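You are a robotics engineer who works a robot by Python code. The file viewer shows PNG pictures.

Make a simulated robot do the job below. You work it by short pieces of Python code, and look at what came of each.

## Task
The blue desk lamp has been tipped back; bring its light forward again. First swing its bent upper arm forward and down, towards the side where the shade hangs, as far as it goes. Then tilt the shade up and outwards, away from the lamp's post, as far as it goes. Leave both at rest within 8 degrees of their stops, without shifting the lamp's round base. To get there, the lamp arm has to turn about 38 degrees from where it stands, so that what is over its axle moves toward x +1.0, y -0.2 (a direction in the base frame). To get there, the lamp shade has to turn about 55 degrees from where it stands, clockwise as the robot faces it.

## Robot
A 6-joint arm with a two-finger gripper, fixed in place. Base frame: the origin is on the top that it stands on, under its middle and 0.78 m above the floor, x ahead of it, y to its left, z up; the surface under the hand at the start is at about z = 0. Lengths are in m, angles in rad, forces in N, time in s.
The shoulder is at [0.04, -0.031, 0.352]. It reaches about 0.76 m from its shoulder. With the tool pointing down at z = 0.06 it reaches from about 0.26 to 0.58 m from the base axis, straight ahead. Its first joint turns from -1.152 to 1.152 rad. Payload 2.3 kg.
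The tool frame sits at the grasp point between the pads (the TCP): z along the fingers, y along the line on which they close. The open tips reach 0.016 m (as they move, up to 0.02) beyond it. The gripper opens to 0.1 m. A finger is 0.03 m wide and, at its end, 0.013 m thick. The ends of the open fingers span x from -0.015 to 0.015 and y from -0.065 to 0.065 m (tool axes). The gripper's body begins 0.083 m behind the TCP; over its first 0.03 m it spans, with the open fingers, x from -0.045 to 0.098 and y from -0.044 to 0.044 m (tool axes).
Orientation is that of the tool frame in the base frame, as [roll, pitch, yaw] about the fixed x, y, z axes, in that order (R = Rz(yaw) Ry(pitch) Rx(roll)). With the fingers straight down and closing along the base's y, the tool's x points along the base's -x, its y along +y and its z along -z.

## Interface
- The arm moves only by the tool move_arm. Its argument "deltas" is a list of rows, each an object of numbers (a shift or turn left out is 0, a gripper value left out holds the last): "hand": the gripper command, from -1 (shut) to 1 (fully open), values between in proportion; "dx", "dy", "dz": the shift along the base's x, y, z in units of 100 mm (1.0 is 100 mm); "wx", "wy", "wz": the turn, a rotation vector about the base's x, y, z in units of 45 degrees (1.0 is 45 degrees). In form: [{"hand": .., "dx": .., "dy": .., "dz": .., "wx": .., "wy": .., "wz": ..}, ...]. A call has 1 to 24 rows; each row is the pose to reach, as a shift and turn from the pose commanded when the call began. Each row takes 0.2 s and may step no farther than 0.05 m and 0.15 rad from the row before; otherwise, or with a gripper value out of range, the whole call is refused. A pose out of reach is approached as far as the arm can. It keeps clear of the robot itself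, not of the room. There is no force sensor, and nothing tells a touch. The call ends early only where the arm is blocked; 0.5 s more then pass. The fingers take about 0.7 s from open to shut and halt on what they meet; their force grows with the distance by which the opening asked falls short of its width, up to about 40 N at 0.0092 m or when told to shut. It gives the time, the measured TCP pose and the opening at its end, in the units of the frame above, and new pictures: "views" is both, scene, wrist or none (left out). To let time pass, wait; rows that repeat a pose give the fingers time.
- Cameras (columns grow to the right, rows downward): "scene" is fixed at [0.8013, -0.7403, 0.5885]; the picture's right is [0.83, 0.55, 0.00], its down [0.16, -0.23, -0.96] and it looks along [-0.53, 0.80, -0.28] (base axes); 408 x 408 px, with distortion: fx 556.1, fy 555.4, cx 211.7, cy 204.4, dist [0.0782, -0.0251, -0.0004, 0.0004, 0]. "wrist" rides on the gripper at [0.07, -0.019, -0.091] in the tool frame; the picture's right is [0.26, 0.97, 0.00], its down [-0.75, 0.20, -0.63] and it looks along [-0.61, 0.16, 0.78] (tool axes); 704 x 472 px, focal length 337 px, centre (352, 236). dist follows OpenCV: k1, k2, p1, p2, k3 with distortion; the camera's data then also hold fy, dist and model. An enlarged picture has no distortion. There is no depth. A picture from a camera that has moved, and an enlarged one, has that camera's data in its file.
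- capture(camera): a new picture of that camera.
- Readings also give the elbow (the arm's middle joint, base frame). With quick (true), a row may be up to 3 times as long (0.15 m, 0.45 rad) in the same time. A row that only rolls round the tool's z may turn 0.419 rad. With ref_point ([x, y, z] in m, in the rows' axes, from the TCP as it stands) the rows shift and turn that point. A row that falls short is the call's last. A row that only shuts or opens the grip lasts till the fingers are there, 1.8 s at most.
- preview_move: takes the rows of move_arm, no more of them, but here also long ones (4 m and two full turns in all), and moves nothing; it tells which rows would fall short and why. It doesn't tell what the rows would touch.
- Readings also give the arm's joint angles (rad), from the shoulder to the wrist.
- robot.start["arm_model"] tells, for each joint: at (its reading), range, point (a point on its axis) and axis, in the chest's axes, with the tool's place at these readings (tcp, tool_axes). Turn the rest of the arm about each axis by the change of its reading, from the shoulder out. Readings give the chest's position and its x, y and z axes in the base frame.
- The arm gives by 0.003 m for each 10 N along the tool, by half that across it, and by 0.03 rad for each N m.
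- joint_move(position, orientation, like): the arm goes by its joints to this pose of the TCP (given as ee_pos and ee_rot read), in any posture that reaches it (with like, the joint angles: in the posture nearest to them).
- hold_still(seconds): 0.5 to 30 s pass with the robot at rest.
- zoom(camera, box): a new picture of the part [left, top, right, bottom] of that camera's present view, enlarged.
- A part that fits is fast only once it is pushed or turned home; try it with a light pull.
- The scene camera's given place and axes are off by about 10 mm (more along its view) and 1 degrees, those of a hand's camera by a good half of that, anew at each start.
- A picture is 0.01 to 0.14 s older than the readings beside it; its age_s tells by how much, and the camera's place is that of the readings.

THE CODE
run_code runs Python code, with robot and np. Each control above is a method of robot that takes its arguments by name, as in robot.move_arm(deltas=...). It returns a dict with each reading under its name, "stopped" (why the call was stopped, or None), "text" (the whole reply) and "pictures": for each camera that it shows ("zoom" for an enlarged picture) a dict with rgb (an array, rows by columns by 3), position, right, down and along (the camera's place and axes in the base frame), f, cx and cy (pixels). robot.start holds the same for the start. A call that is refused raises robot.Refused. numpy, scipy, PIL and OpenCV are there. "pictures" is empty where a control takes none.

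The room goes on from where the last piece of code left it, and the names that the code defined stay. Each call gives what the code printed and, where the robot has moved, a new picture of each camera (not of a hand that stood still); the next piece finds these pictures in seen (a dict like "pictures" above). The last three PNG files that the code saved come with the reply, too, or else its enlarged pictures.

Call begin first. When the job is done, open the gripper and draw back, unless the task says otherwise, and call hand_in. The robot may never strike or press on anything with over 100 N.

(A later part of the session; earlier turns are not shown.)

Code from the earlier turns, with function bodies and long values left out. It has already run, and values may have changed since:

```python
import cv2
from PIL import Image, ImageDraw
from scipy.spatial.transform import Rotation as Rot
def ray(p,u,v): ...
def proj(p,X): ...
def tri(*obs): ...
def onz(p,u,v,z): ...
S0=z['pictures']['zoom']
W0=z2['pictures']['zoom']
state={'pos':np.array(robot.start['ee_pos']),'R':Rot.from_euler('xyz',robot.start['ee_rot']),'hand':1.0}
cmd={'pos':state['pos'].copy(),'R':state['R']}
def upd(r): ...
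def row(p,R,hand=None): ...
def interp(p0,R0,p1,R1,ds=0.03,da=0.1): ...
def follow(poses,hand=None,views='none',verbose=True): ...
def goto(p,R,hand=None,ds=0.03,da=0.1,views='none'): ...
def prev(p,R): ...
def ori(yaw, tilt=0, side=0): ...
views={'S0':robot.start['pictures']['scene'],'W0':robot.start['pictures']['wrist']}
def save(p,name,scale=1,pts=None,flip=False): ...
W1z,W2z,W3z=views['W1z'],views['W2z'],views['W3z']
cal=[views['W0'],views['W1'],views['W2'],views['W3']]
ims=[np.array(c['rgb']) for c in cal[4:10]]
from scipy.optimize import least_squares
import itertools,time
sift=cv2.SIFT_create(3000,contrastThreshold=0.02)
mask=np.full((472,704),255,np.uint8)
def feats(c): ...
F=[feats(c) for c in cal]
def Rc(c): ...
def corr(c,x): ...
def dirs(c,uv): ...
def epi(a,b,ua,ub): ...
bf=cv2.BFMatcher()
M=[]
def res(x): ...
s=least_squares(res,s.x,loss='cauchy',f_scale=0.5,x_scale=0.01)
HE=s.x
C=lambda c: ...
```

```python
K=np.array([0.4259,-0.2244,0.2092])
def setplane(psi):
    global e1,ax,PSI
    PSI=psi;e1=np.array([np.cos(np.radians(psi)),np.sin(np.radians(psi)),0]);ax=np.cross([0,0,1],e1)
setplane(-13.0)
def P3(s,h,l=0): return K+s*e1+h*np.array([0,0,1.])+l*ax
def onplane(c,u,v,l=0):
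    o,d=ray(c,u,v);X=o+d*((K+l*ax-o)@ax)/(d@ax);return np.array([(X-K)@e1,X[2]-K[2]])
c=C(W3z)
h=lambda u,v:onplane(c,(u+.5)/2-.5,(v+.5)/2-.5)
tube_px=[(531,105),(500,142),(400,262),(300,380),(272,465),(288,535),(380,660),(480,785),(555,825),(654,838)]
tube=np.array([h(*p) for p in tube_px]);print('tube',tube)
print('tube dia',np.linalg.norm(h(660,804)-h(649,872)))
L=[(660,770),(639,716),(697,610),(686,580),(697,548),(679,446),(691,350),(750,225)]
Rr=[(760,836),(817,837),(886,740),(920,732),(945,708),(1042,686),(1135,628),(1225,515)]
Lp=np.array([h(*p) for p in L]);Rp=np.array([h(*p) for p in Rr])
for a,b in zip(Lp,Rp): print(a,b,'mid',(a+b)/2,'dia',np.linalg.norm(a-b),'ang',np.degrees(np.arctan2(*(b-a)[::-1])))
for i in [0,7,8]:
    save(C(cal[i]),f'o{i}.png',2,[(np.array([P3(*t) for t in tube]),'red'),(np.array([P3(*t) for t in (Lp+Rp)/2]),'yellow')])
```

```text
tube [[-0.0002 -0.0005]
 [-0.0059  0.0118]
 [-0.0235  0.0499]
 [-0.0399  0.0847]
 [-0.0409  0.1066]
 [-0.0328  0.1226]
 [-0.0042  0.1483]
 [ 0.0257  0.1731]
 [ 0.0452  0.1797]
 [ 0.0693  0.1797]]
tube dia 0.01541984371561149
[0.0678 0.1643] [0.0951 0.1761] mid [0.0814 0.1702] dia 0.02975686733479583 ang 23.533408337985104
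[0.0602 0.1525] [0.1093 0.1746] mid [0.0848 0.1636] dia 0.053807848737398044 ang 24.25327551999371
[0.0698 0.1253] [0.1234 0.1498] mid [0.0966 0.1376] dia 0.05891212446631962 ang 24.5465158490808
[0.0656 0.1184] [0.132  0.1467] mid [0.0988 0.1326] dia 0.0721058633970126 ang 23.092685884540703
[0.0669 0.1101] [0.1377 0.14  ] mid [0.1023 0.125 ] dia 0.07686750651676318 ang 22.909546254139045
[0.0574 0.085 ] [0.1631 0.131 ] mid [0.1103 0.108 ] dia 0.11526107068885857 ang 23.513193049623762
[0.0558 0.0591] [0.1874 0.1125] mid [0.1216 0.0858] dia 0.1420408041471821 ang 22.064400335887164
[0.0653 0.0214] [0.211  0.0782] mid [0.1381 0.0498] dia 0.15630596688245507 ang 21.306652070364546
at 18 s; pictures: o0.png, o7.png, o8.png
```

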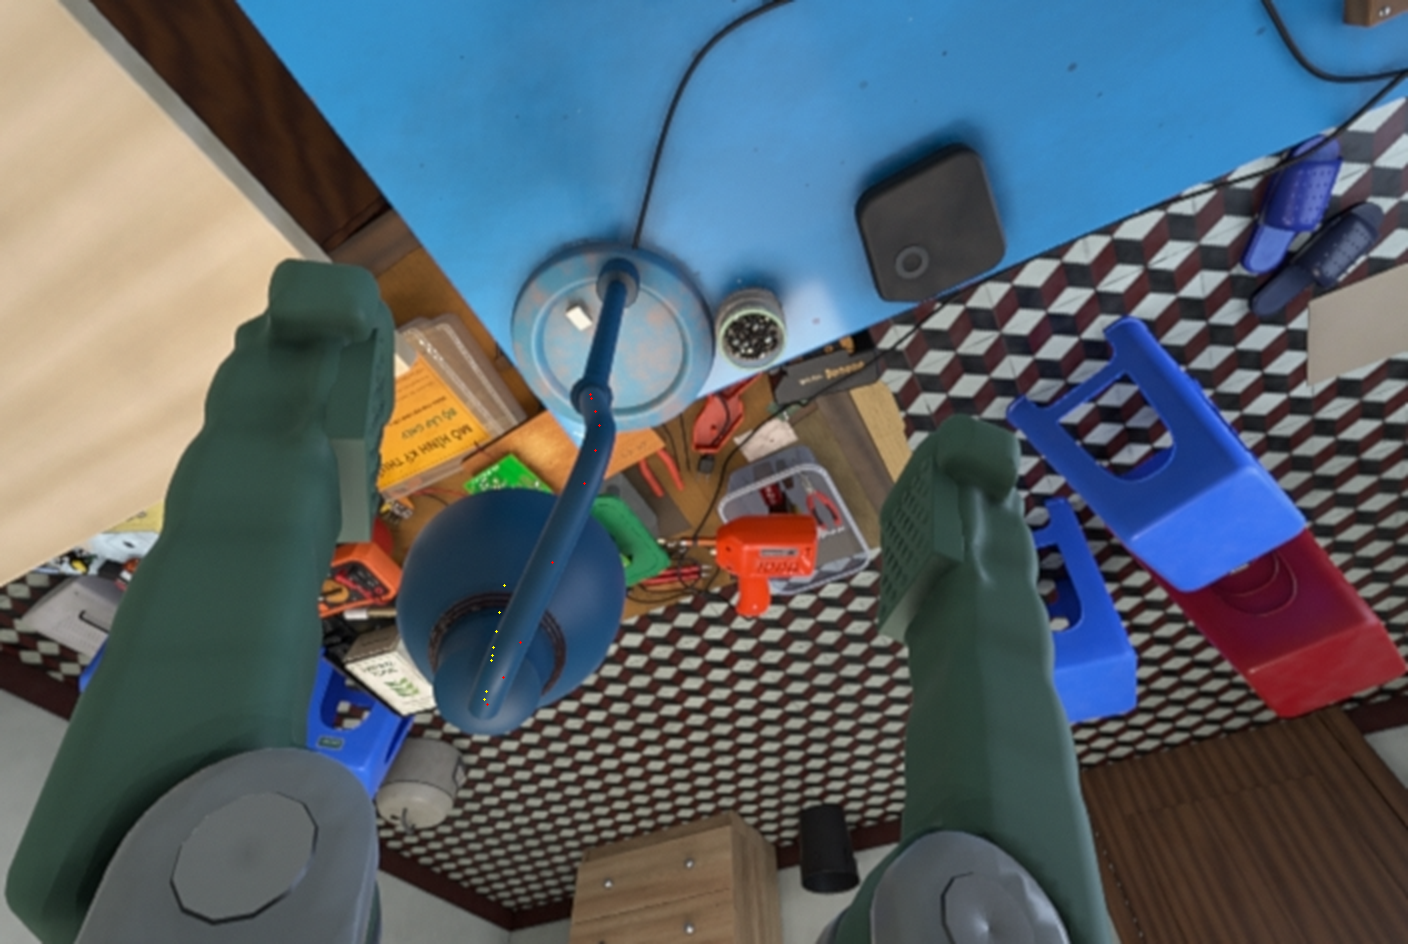

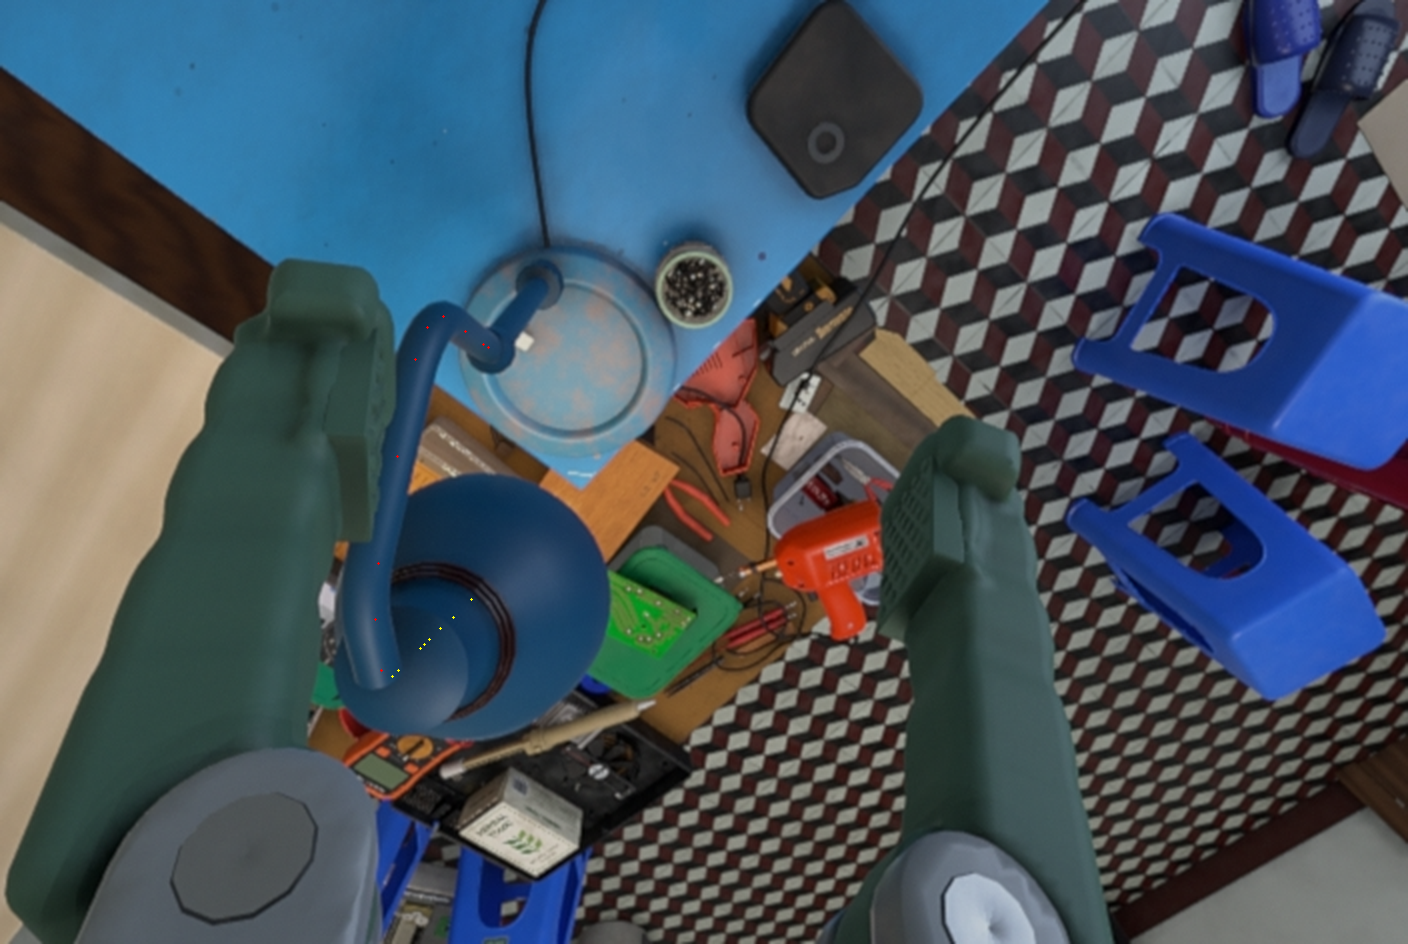

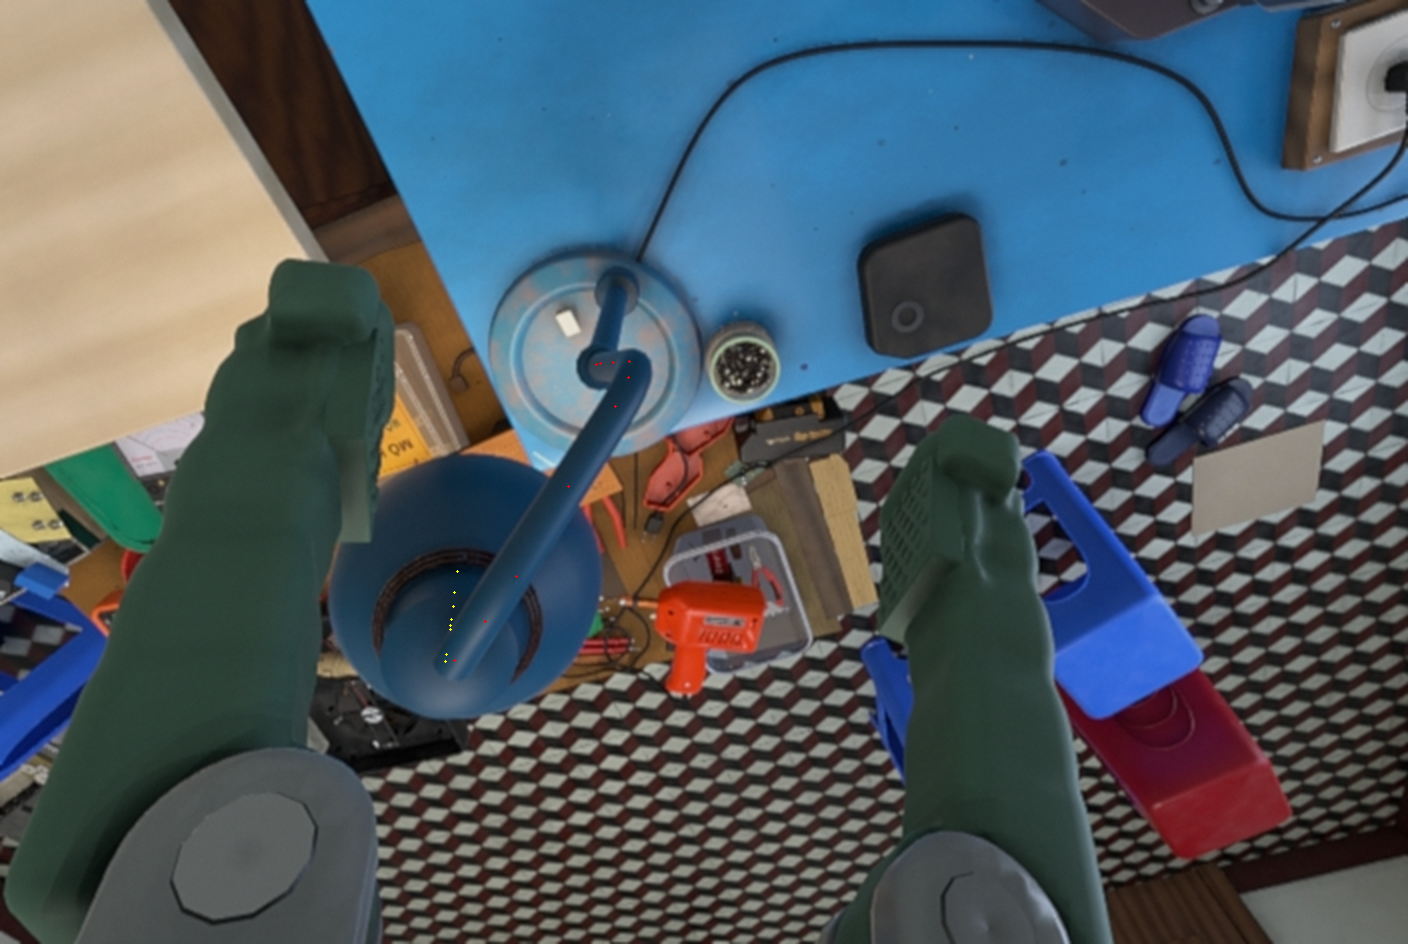

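```python
AM=robot.start['arm_model'];CH=np.array([0,0,0.352])
def fk(q,links=False):
    R=np.eye(3);t=np.zeros(3);pts=[]
    for i in range(7):
        a=np.array(AM['axis'][i]);p=np.array(AM['point'][i])
        pts.append(R@p+t+CH)
        if i==2: continue
        Ri=Rot.from_rotvec(a/np.linalg.norm(a)*(q[i]-AM['at'][i])).as_matrix()
        t=t+R@(p-Ri@p);R=R@Ri
    out=(R@np.array(AM['tcp'])+t+CH,Rot.from_matrix(R@np.array(AM['tool_axes']).T))
    return out+(np.array(pts),) if links else out
idx=[0,1,3,4,5,6];lo=np.array(AM['range'])[idx,0];hi=np.array(AM['range'])[idx,1]
def ik(p,R,q0):
    def f(x):
        q=np.zeros(7);q[idx]=x;a,b=fk(q)
        return np.r_[a-p,0.2*(b*R.inv()).as_rotvec()]
    s=least_squares(f,np.clip(np.array(q0)[idx],lo+1e-3,hi-1e-3),bounds=(lo,hi))
    q=np.zeros(7);q[idx]=s.x;return q,np.linalg.norm(s.fun)
print(fk(state['q'])[0],state['pos'])
setplane(-13.3)
def arc(p,R,c,deg):
    Q=Rot.from_rotvec(ax*np.radians(deg));return c+Q.apply(p-c),Q*R
for t0 in [50,58]:
    q=robot.start['joint angles'];G=P3(0.002,0.1535);RG=ori(PSI,t0)
    q,e=ik(G-0.08*RG.apply([0,0,1]),RG,q);print('pre',q,round(e,4))
    for d in [0,10,20,30,40]:
        q,e=ik(*arc(G,RG,K,d),q);print(t0,d,q,round(e,4))
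```

```text
[ 0.3199 -0.381   0.4372] [ 0.3202 -0.3809  0.437 ]
pre [ 0.6913 -0.093   0.      2.1884  1.0117  0.412  -1.2794] 0.0
50 0 [ 0.6084  0.176   0.      2.113   1.517   0.2857 -1.7634] 0.0
50 10 [ 0.5569  0.282   0.      1.8481  0.5615  0.3954 -0.7783] 0.0
50 20 [ 0.5152  0.4321  0.      1.5513  0.2285  0.6646 -0.4278] 0.0
50 30 [ 0.4821  0.6259  0.      1.2002  0.1022  0.9788 -0.2926] 0.0
50 40 [ 0.4558  0.9022  0.      0.6952  0.0393  1.374  -0.2281] 0.0
pre [ 0.7339 -0.1048  0.      2.354   1.7025  0.4239 -1.9979] 0.0
58 0 [ 0.629   0.1845  0.      2.2271  2.1814  0.4114 -2.4414] 0.0
58 10 [ 0.576   0.2561  0.      1.9834  1.2214  0.2698 -1.4445] 0.0
58 20 [ 0.5322  0.3771  0.      1.7129  0.4343  0.4472 -0.6352] 0.0
58 30 [ 0.4967  0.5389  0.      1.4051  0.1848  0.7319 -0.3729] 0.0
58 40 [ 0.4683  0.7498  0.      1.0243  0.0829  1.0629 -0.2654] 0.0
at 18 s; pictures: none, as the robot has not moved
```

```python
G=P3(-0.008,0.145);RG=ori(PSI,44)
q=robot.start['joint angles']
for d in [0,5,10,20,30,40]:
    q,e=ik(*arc(G,RG,K,d),q);print(d,q,round(e,4))
goto([0.30,-0.21,0.47],ori(PSI,15))
pre=G-0.07*RG.apply([0,0,1])
prev(pre,RG)
r=goto(pre,RG,ds=0.02,da=0.06,views='both')
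wp=C(r['pictures']['wrist']);views['pre1']=r['pictures']['wrist']
def dense(t,n=8): return np.vstack([np.linspace(a,b,n) for a,b in zip(t[:-1],t[1:])])
save(wp,'a.png',2,[(np.array([P3(*t) for t in dense(tube)]),'red'),(np.array([P3(*t) for t in (Lp+Rp)/2]),'yellow'),(np.array([P3(0,h) for h in np.linspace(-0.18,0,10)]),'white')])
```

```text
0 [ 0.6027  0.1748  0.      2.0761  1.027   0.2983 -1.2792] 0.0
5 [ 0.5757  0.2271  0.      1.9434  0.6043  0.3823 -0.8408] 0.0
10 [ 0.5515  0.2912  0.      1.8038  0.3705  0.5062 -0.595 ] 0.0
20 [ 0.5104  0.4507  0.      1.4971  0.1572  0.7955 -0.3658] 0.0
30 [ 0.4779  0.6567  0.      1.127   0.0655  1.1213 -0.2672] 0.0
40 [ 0.4522  0.9768  0.      0.5313  0.0153  1.5654 -0.2197] 0.0
t 20.7 pos [ 0.2988 -0.2107  0.4667] err [-0.0012 -0.0007 -0.0033] rerr [-0.0011  0.0021  0.0001] w 0.0999 q [0.677, -0.014, 0.0, 1.595, 0.112, 1.325, -0.457]
every row is in reach
t 22.9 pos [ 0.3706 -0.2133  0.4026] err [-0.0002 -0.0019 -0.002 ] rerr [-0.0002  0.0041  0.0024] w 0.0999 q [0.668, -0.042, 0.0, 2.112, 0.717, 0.463, -0.991]
at 23 s; pictures: scene, wrist, a.png
```

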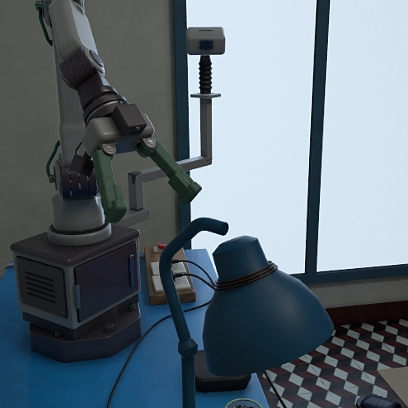

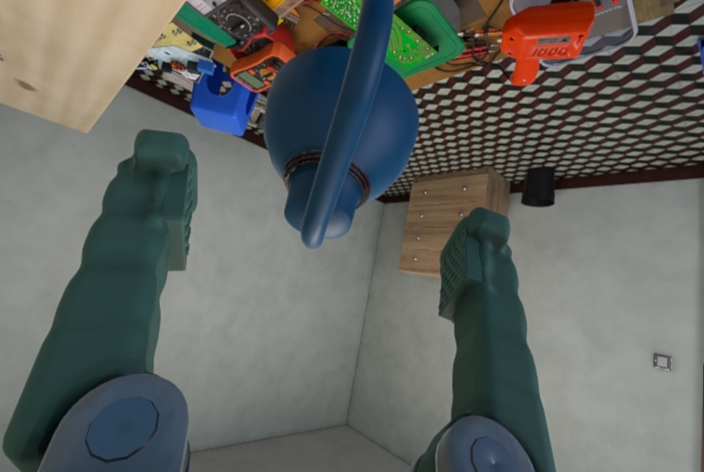

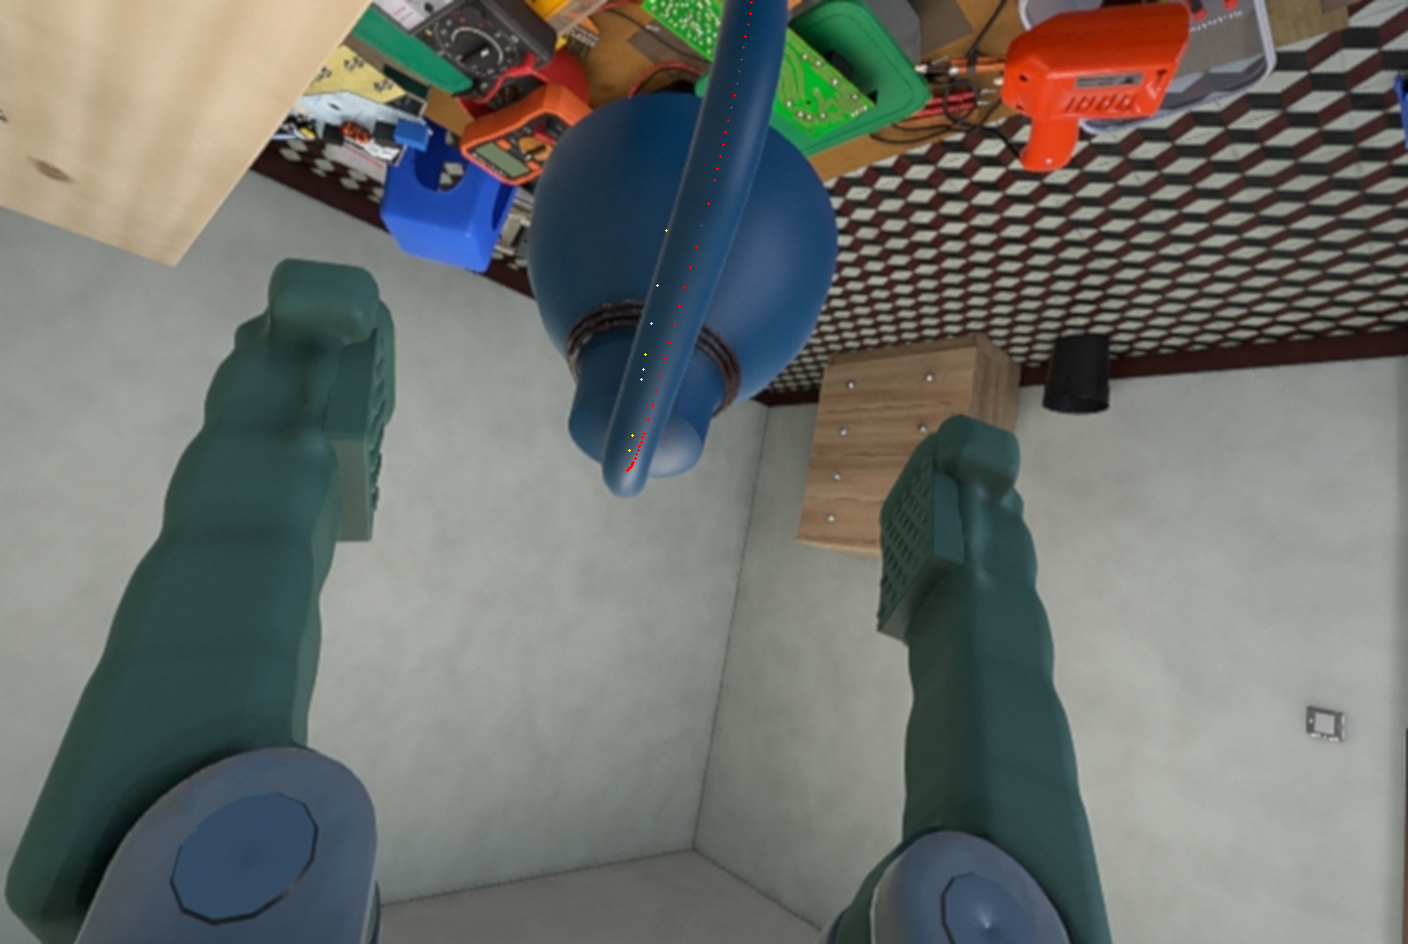

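```python
def ortho(c,z,x0=0.36,x1=0.62,y0=-0.36,y1=-0.10,res=0.0005):
    xs=np.arange(x0,x1,res);ys=np.arange(y1,y0,-res)
    X,Y=np.meshgrid(xs,ys);uv=proj(c,np.c_[X.ravel(),Y.ravel(),np.full(X.size,z)]).reshape(*X.shape,2).astype(np.float32)
    return cv2.remap(np.array(c['rgb']).astype(np.uint8),uv[...,0],uv[...,1],cv2.INTER_CUBIC)
ims=[ortho(C(c),0.016) for c in [W0,W1z,cal[4],cal[5],cal[7],cal[10]]]
Image.fromarray(np.vstack([np.hstack(ims[:3]),np.hstack(ims[3:])])).save('base.png');print(ims[0].shape)
```

```text
(520, 520, 3)
at 23 s; pictures: base.png
```

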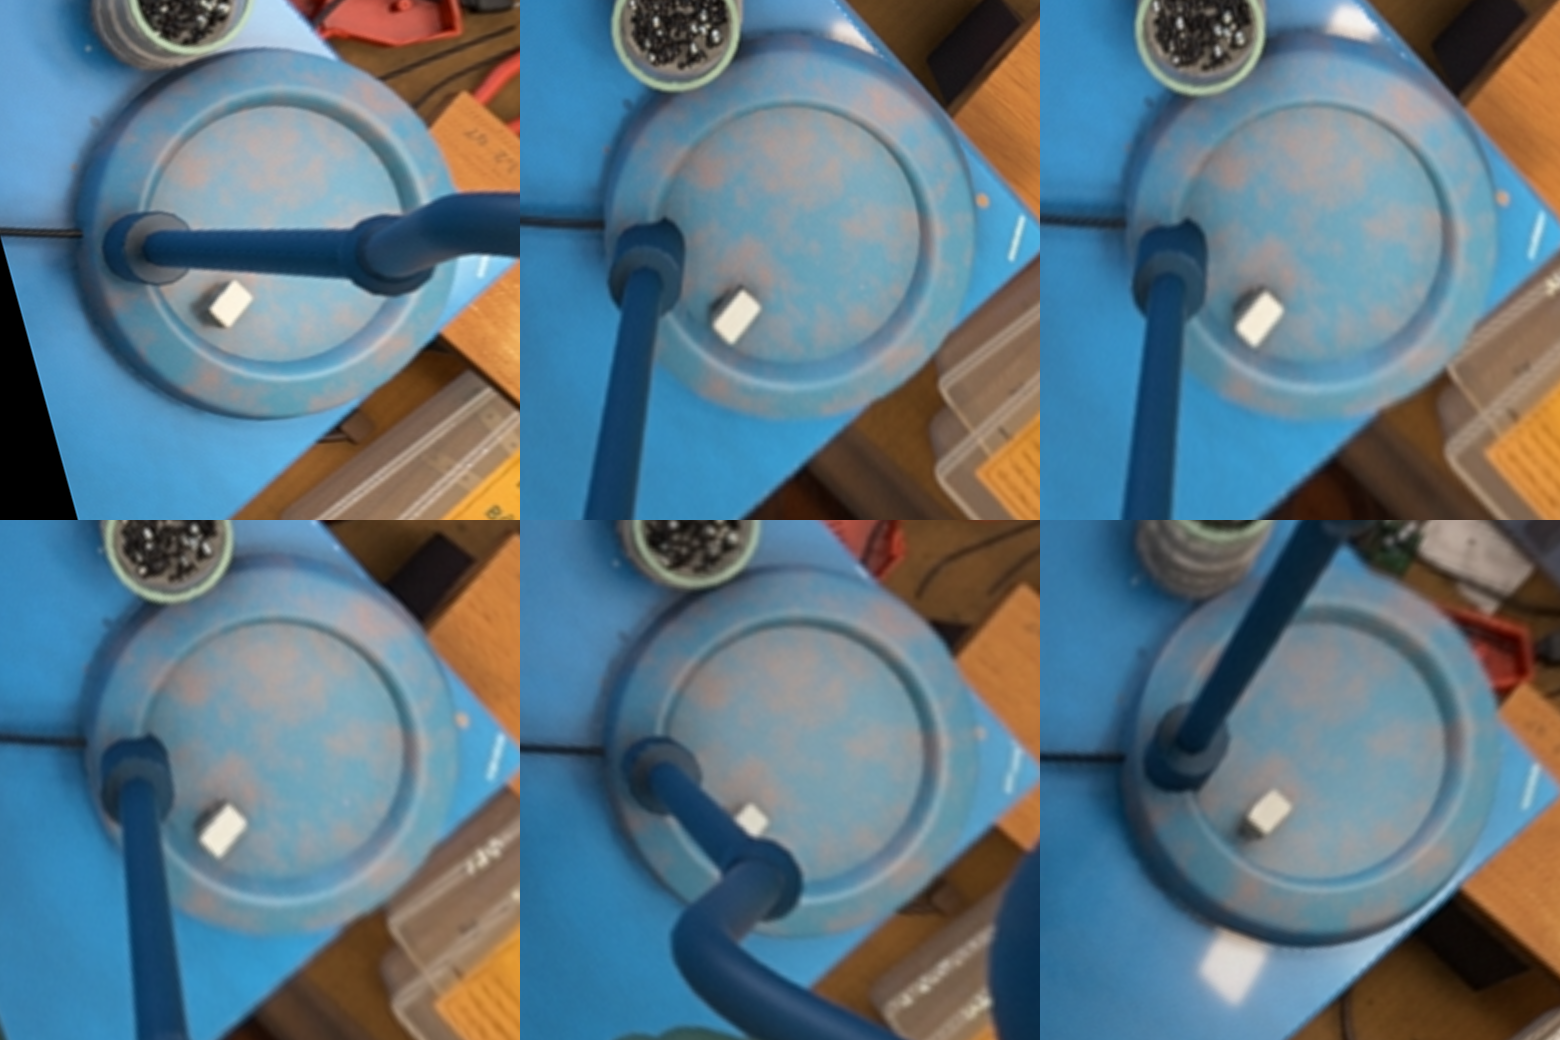

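```python
H=lambda w:w/0.05-1
setplane(-13.3)
goto(G-0.03*RG.apply([0,0,1]),RG,hand=H(0.05),ds=0.01)
r=goto(G,RG,hand=H(0.04),ds=0.006)
r=follow([(G,RG)]*3,hand=H(0.03),views='both')
wp=C(r['pictures']['wrist'])
save(wp,'a.png',2,[(np.array([P3(*t) for t in dense(tube)]),'red'),(state['pos'][None],'yellow')])
zz=robot.zoom(camera='scene',box=[120,190,338,408]);views['Sg0']=zz['pictures']['zoom'];save(views['Sg0'],'b.png',2)
print('lateral',(state['pos']-K)@ax)
```

```text
t 24.2 pos [ 0.3974 -0.2196  0.3729] err [-0.0004 -0.0018 -0.0029] rerr [0.0025 0.0055 0.0036] w 0.0495 q [0.63, 0.082, 0.0, 2.103, 0.871, 0.36, -1.136]
t 25.7 pos [ 0.4178 -0.2239  0.3516] err [-0.0003 -0.0013 -0.0026] rerr [0.0025 0.0055 0.0036] w 0.0396 q [0.607, 0.18, 0.0, 2.075, 1.025, 0.302, -1.283]
t 26.6 pos [ 0.4179 -0.224   0.3518] err [-0.0002 -0.0014 -0.0024] rerr [0.0025 0.0055 0.0036] w 0.0296 q [0.606, 0.18, 0.0, 2.075, 1.023, 0.302, -1.281]
lateral -0.0014511263483940177
at 27 s; pictures: scene, wrist, a.png, b.png
```

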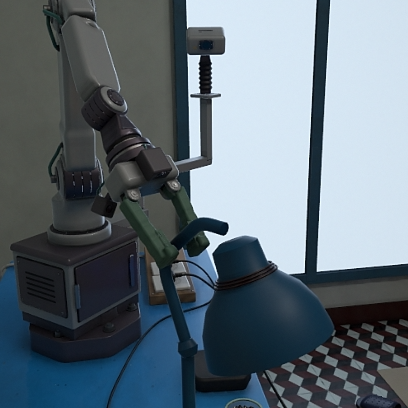

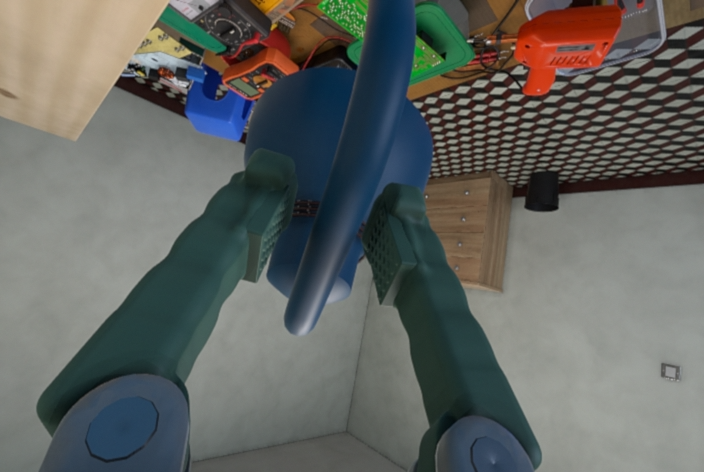

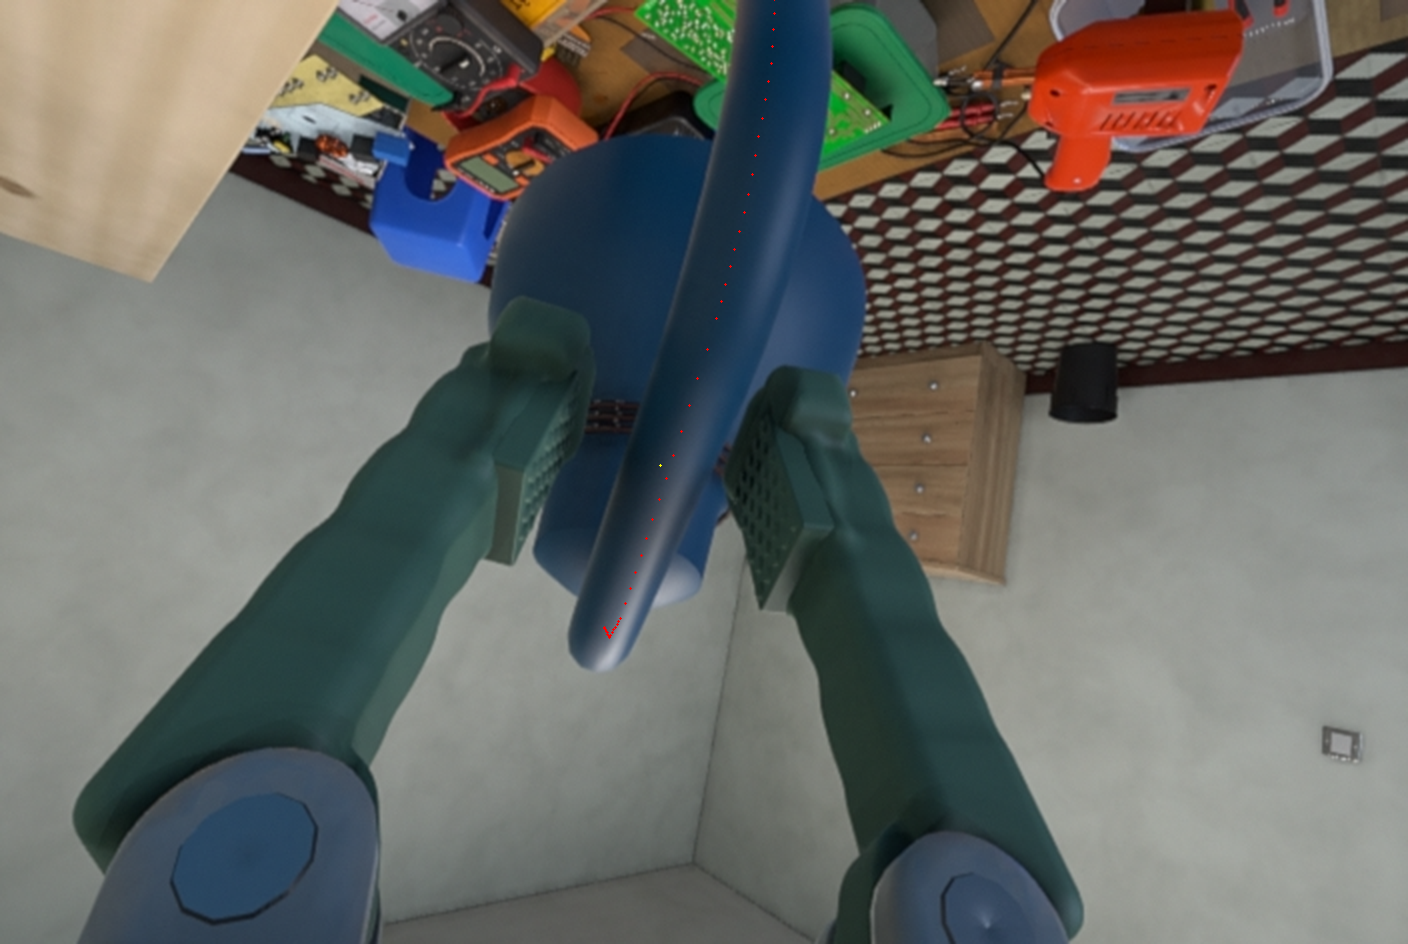

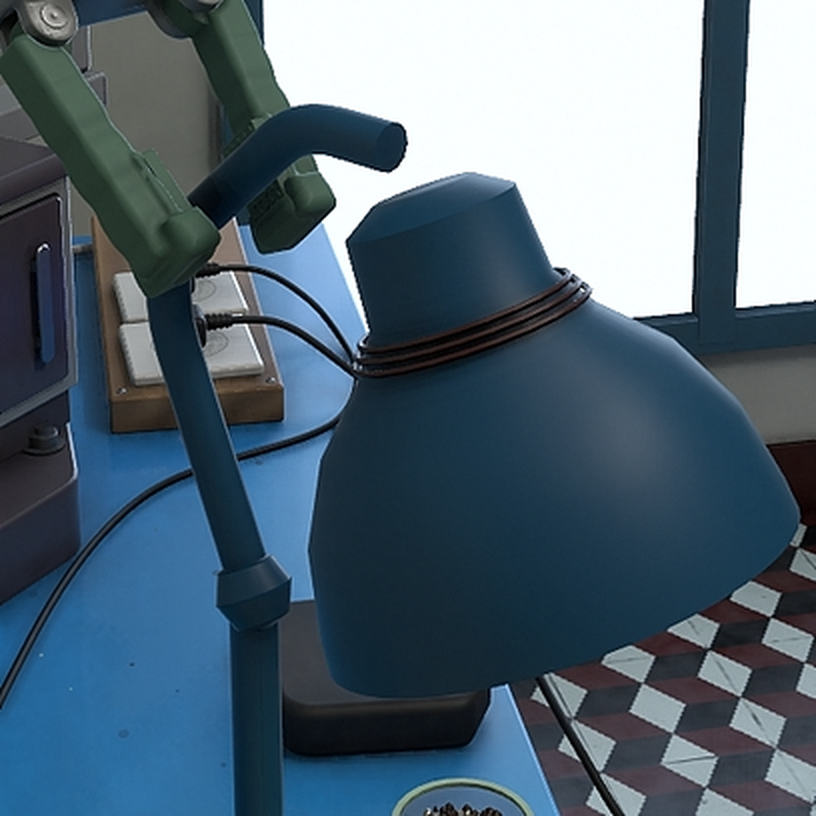

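```python
cmd['pos']=state['pos'].copy()   # my bookkeeping had a constant offset
r=follow([(G,RG)]*3,hand=H(0.021),views='wrist')
print('lateral',(state['pos']-K)@ax)
zz=robot.zoom(camera='wrist',box=[230,140,440,320]);save(C(zz['pictures']['zoom']),'a.png',2,[(np.array([P3(*t) for t in dense(tube)]),'red'),(state['pos'][None],'yellow')])
```

```text
t 27.3 pos [ 0.418  -0.2216  0.3547] err [-0.0001  0.001   0.0005] rerr [0.0025 0.0055 0.0036] w 0.0202 q [0.602, 0.173, 0.0, 2.072, 0.988, 0.305, -1.243]
lateral 0.000907507919989815
at 27 s; pictures: scene, wrist, a.png
```

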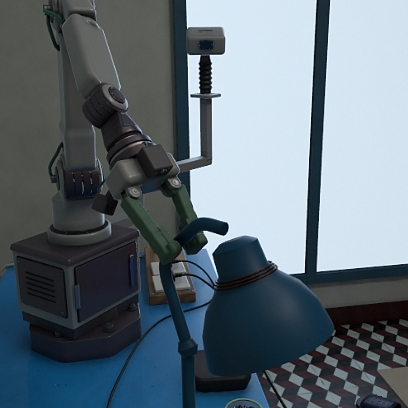

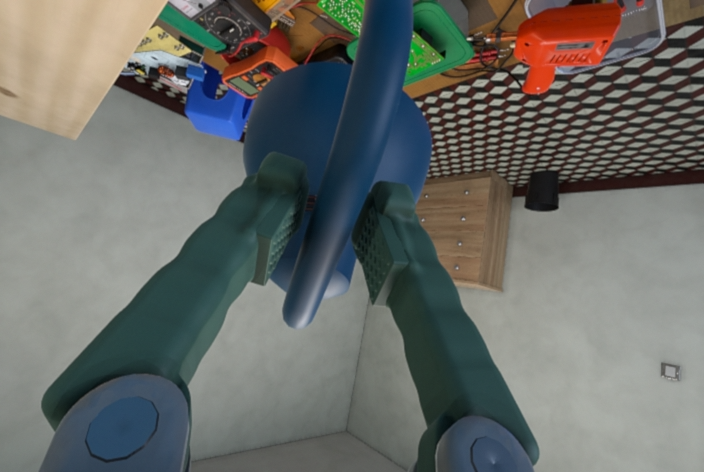

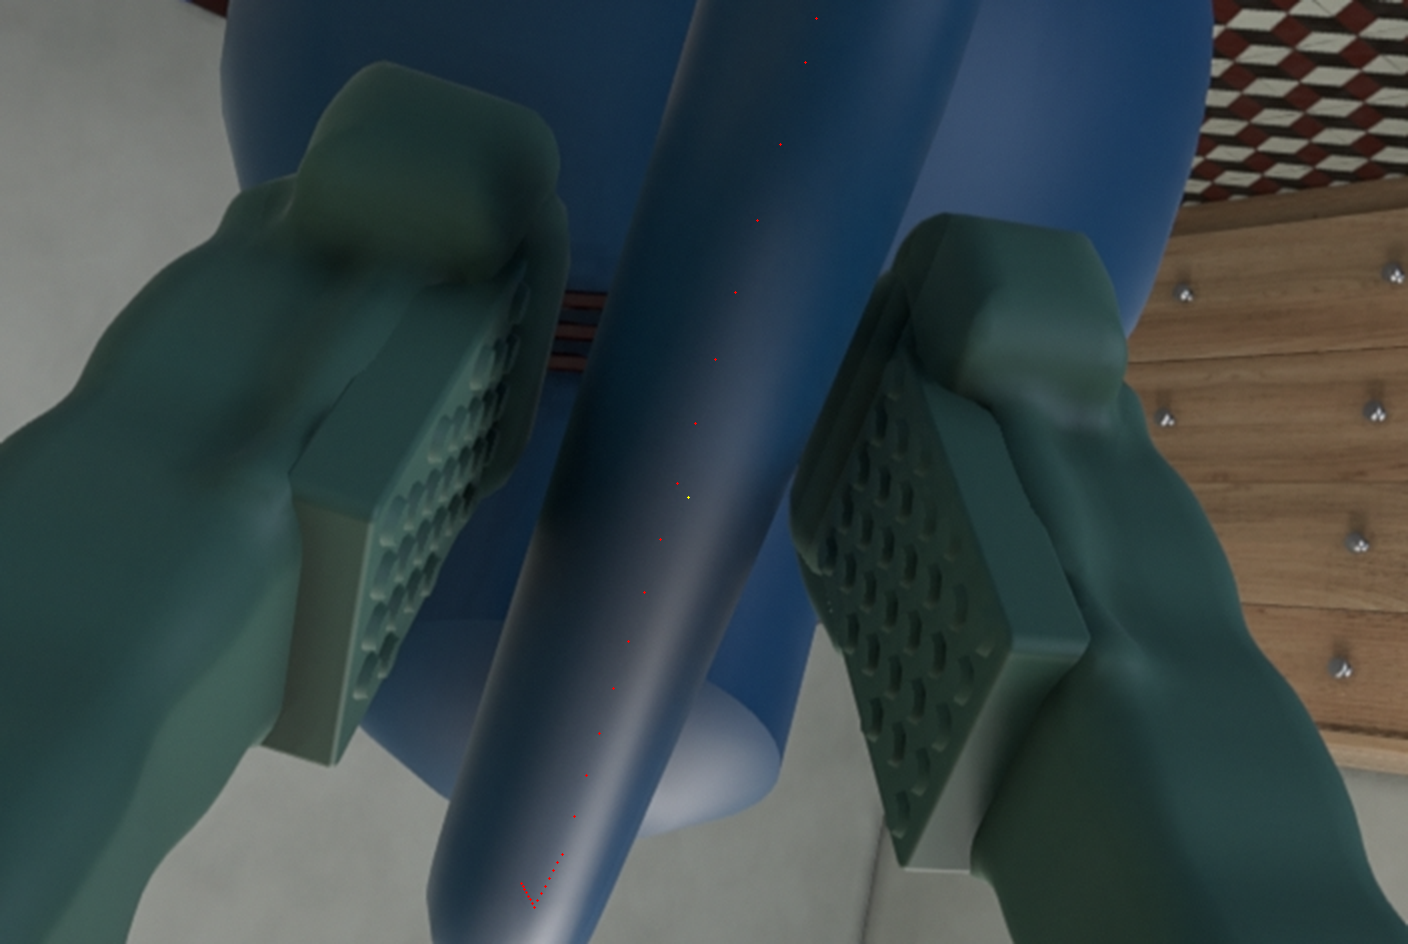

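```python
def szoom(name=None):
    z=robot.zoom(camera='scene',box=[120,190,338,408])['pictures']['zoom']
    if name: save(z,name,2)
    return z
def shift(a,b,box):
    ga,gb=[cv2.cvtColor(np.array(x['rgb']).astype(np.uint8),cv2.COLOR_RGB2GRAY).astype(np.float32) for x in (a,b)]
    l,t,r_,bo=box;m=12
    T=ga[t:bo,l:r_];I=gb[max(0,t-m):bo+m,l-m:r_+m]
    R_=cv2.matchTemplate(I,T,cv2.TM_CCOEFF_NORMED);y,x=np.unravel_index(R_.argmax(),R_.shape)
    def sub(v,i): return 0 if i in(0,len(v)-1) else 0.5*(v[i-1]-v[i+1])/(v[i-1]-2*v[i]+v[i+1])
    return np.round([x-m+sub(R_[y],x),y-min(m,t)+sub(R_[:,x],y),R_.max()],2)
follow([(G-0.0007*ax,RG)]*2,hand=H(0.016))
r=follow([(G-0.0007*ax,RG)]*3,hand=H(0.012))
s1=szoom();print('tip',shift(views['Sg0'],s1,(172,50,210,92)),'knuckle',shift(views['Sg0'],s1,(100,272,150,325)))
r=follow([(G-0.0007*ax,RG)]*4,hand=H(0.007),views='both')
s1=szoom('b.png');print('tip',shift(views['Sg0'],s1,(172,50,210,92)),'knuckle',shift(views['Sg0'],s1,(100,272,150,325)))
```

```text
t 28.1 pos [ 0.4176 -0.2234  0.3547] err [-0.0004 -0.0002  0.0005] rerr [0.0025 0.0055 0.0036] w 0.0158 q [0.607, 0.175, 0.0, 2.068, 0.99, 0.309, -1.246]
t 28.9 pos [ 0.4177 -0.2233  0.3547] err [-0.0003 -0.0001  0.0005] rerr [0.0025 0.0055 0.0016] w 0.0115 q [0.606, 0.175, 0.0, 2.068, 0.991, 0.309, -1.246]
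tip [-0.05 -0.    1.  ] knuckle [-0.12  0.04  1.  ]
t 30.1 pos [ 0.4179 -0.2229  0.3544] err [-0.0001  0.0003  0.0002] rerr [ 0.0018  0.0026 -0.0054] w 0.0096 q [0.604, 0.173, 0.0, 2.075, 1.016, 0.298, -1.265]
tip [-0.22 -0.03  1.  ] knuckle [-0.49  0.19  0.98]
at 30 s; pictures: scene, wrist, b.png
```

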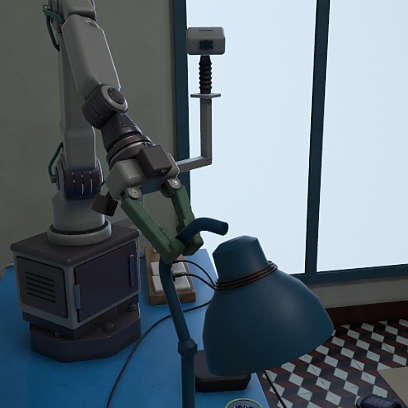

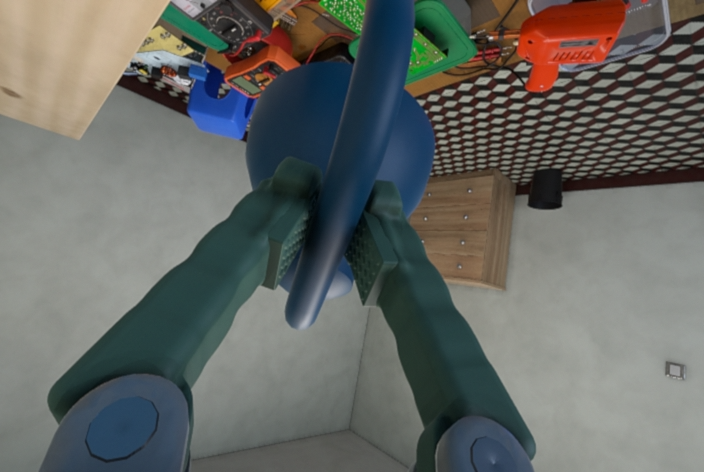

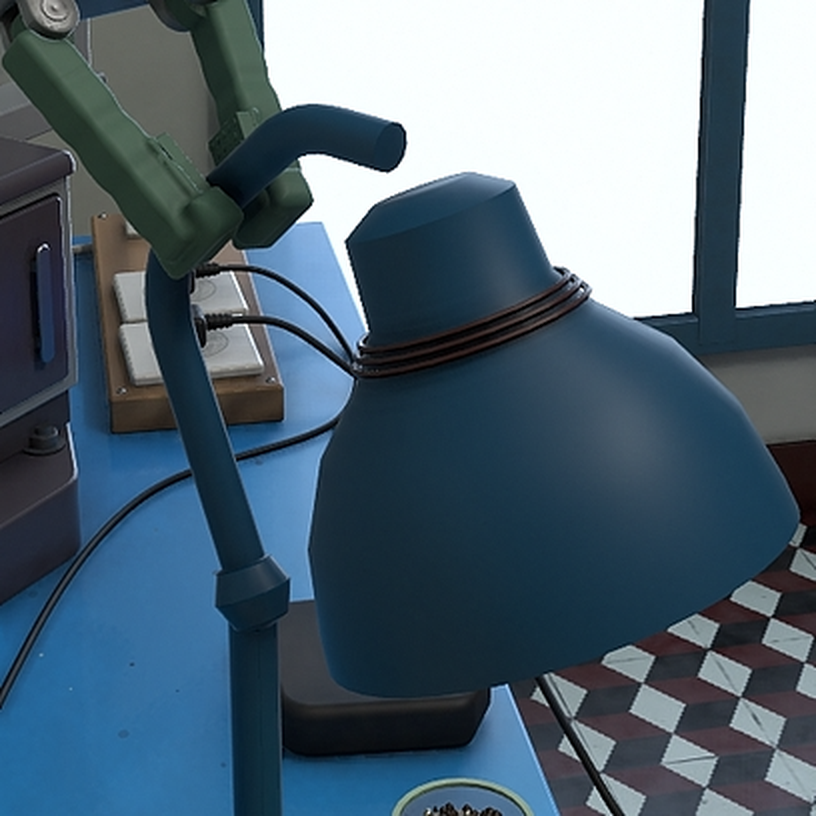

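```python
G1=G-0.0007*ax;ang=0.
def swing(to,step=0.75,views_='both'):
    global ang
    n=int(np.ceil(abs(to-ang)/step))
    r=follow([arc(G1,RG,K,a) for a in np.linspace(ang,to,n+1)[1:]],views=views_);ang=to
    s=szoom('b.png');print('ang',ang,'post',shift(views['Sg0'],s,(104,325,152,380)),'knuckle',shift(views['Sg0'],s,(100,272,150,325)))
    return r,s
r,s=swing(3);r,s=swing(6)
```

```text
t 31.4 pos [ 0.423  -0.2253  0.355 ] err [-0.0023 -0.0003  0.0006] rerr [-0.0001  0.0047 -0.0075] w 0.0088 q [0.592, 0.197, 0.0, 2.0, 0.721, 0.347, -0.962]
ang 3 post [-0.22  0.15  0.99] knuckle [0.12 1.03 0.99]
t 32.7 pos [ 0.4304 -0.2272  0.3534] err [-0.0023 -0.0005 -0.0008] rerr [-0.0026 -0.0022 -0.0011] w 0.008 q [0.576, 0.234, 0.0, 1.923, 0.559, 0.403, -0.798]
ang 6 post [-1.27 -0.13  0.98] knuckle [-1.31  1.08  0.99]
at 33 s; pictures: scene, wrist, b.png
```

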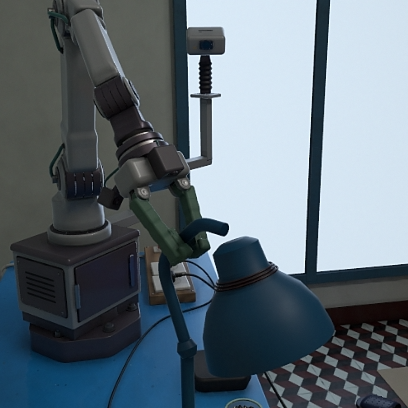

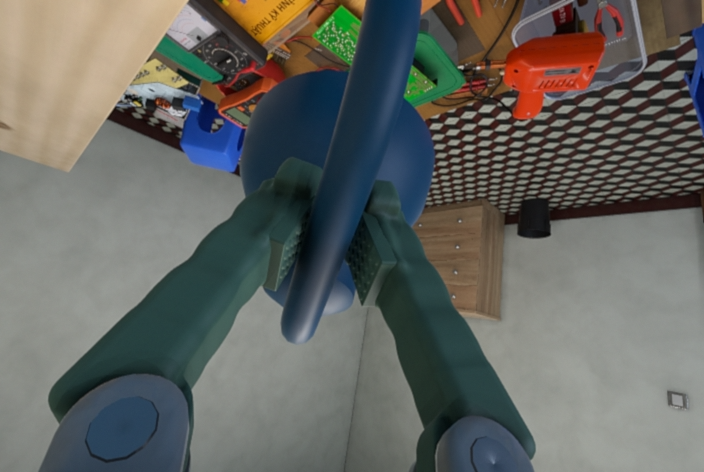

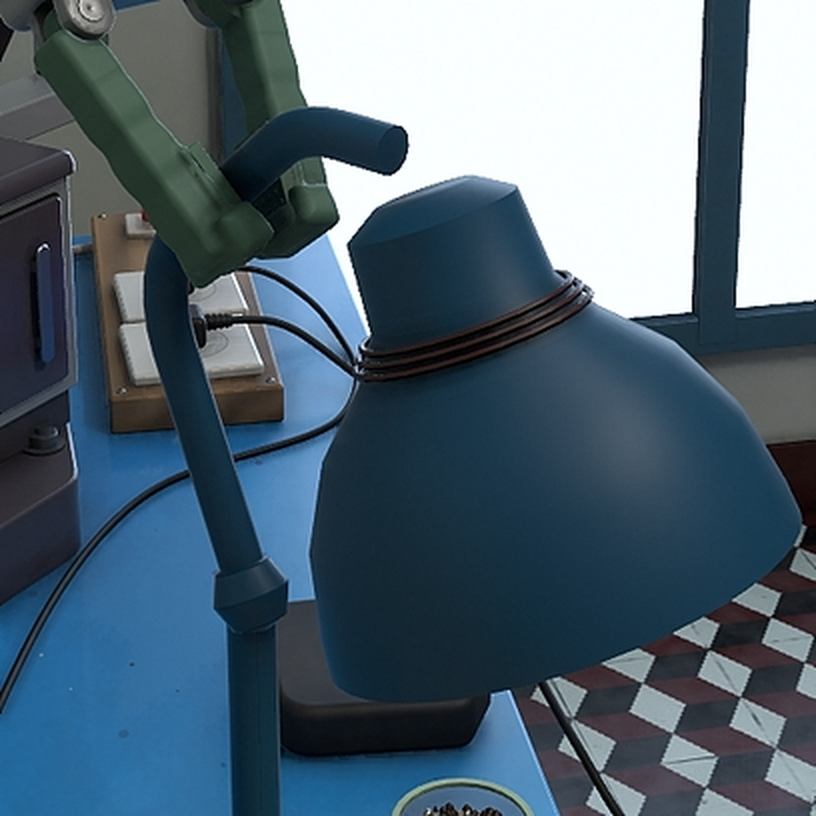

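```python
r=follow([(cmd['pos'],cmd['R'])]*4,hand=H(0.03))
s=szoom();print('post',shift(views['Sg0'],s,(104,325,152,380)),'knuckle',shift(views['Sg0'],s,(100,272,150,325)),'tip',shift(views['Sg0'],s,(172,50,210,92)))
ang=0
r=goto(G1,RG,ds=0.004,da=0.03,views='both')
s=szoom('b.png');print('post',shift(views['Sg0'],s,(104,325,152,380)),'knuckle',shift(views['Sg0'],s,(100,272,150,325)),'tip',shift(views['Sg0'],s,(172,50,210,92)))
zz=robot.zoom(camera='wrist',box=[230,140,440,320]);save(C(zz['pictures']['zoom']),'a.png',2,[(np.array([P3(*t) for t in dense(tube)]),'red'),(state['pos'][None],'yellow')])
```

```text
t 33.9 pos [ 0.4304 -0.2271  0.3535] err [-0.0023 -0.0004 -0.0007] rerr [-0.0026 -0.0022 -0.0011] w 0.0302 q [0.576, 0.234, 0.0, 1.925, 0.56, 0.403, -0.798]
post [-1.28 -0.13  0.98] knuckle [-1.32  1.08  0.99] tip [0.76 1.44 0.96]
t 35.2 pos [ 0.4159 -0.2215  0.3551] err [-0.0021  0.0017  0.0009] rerr [-0.0039 -0.0022 -0.0007] w 0.0302 q [0.606, 0.168, 0.0, 2.084, 1.042, 0.298, -1.299]
post [-1.27 -0.15  0.98] knuckle [-1.32  1.09  0.99] tip [0.61 1.49 0.98]
at 35 s; pictures: scene, wrist, b.png, a.png
```

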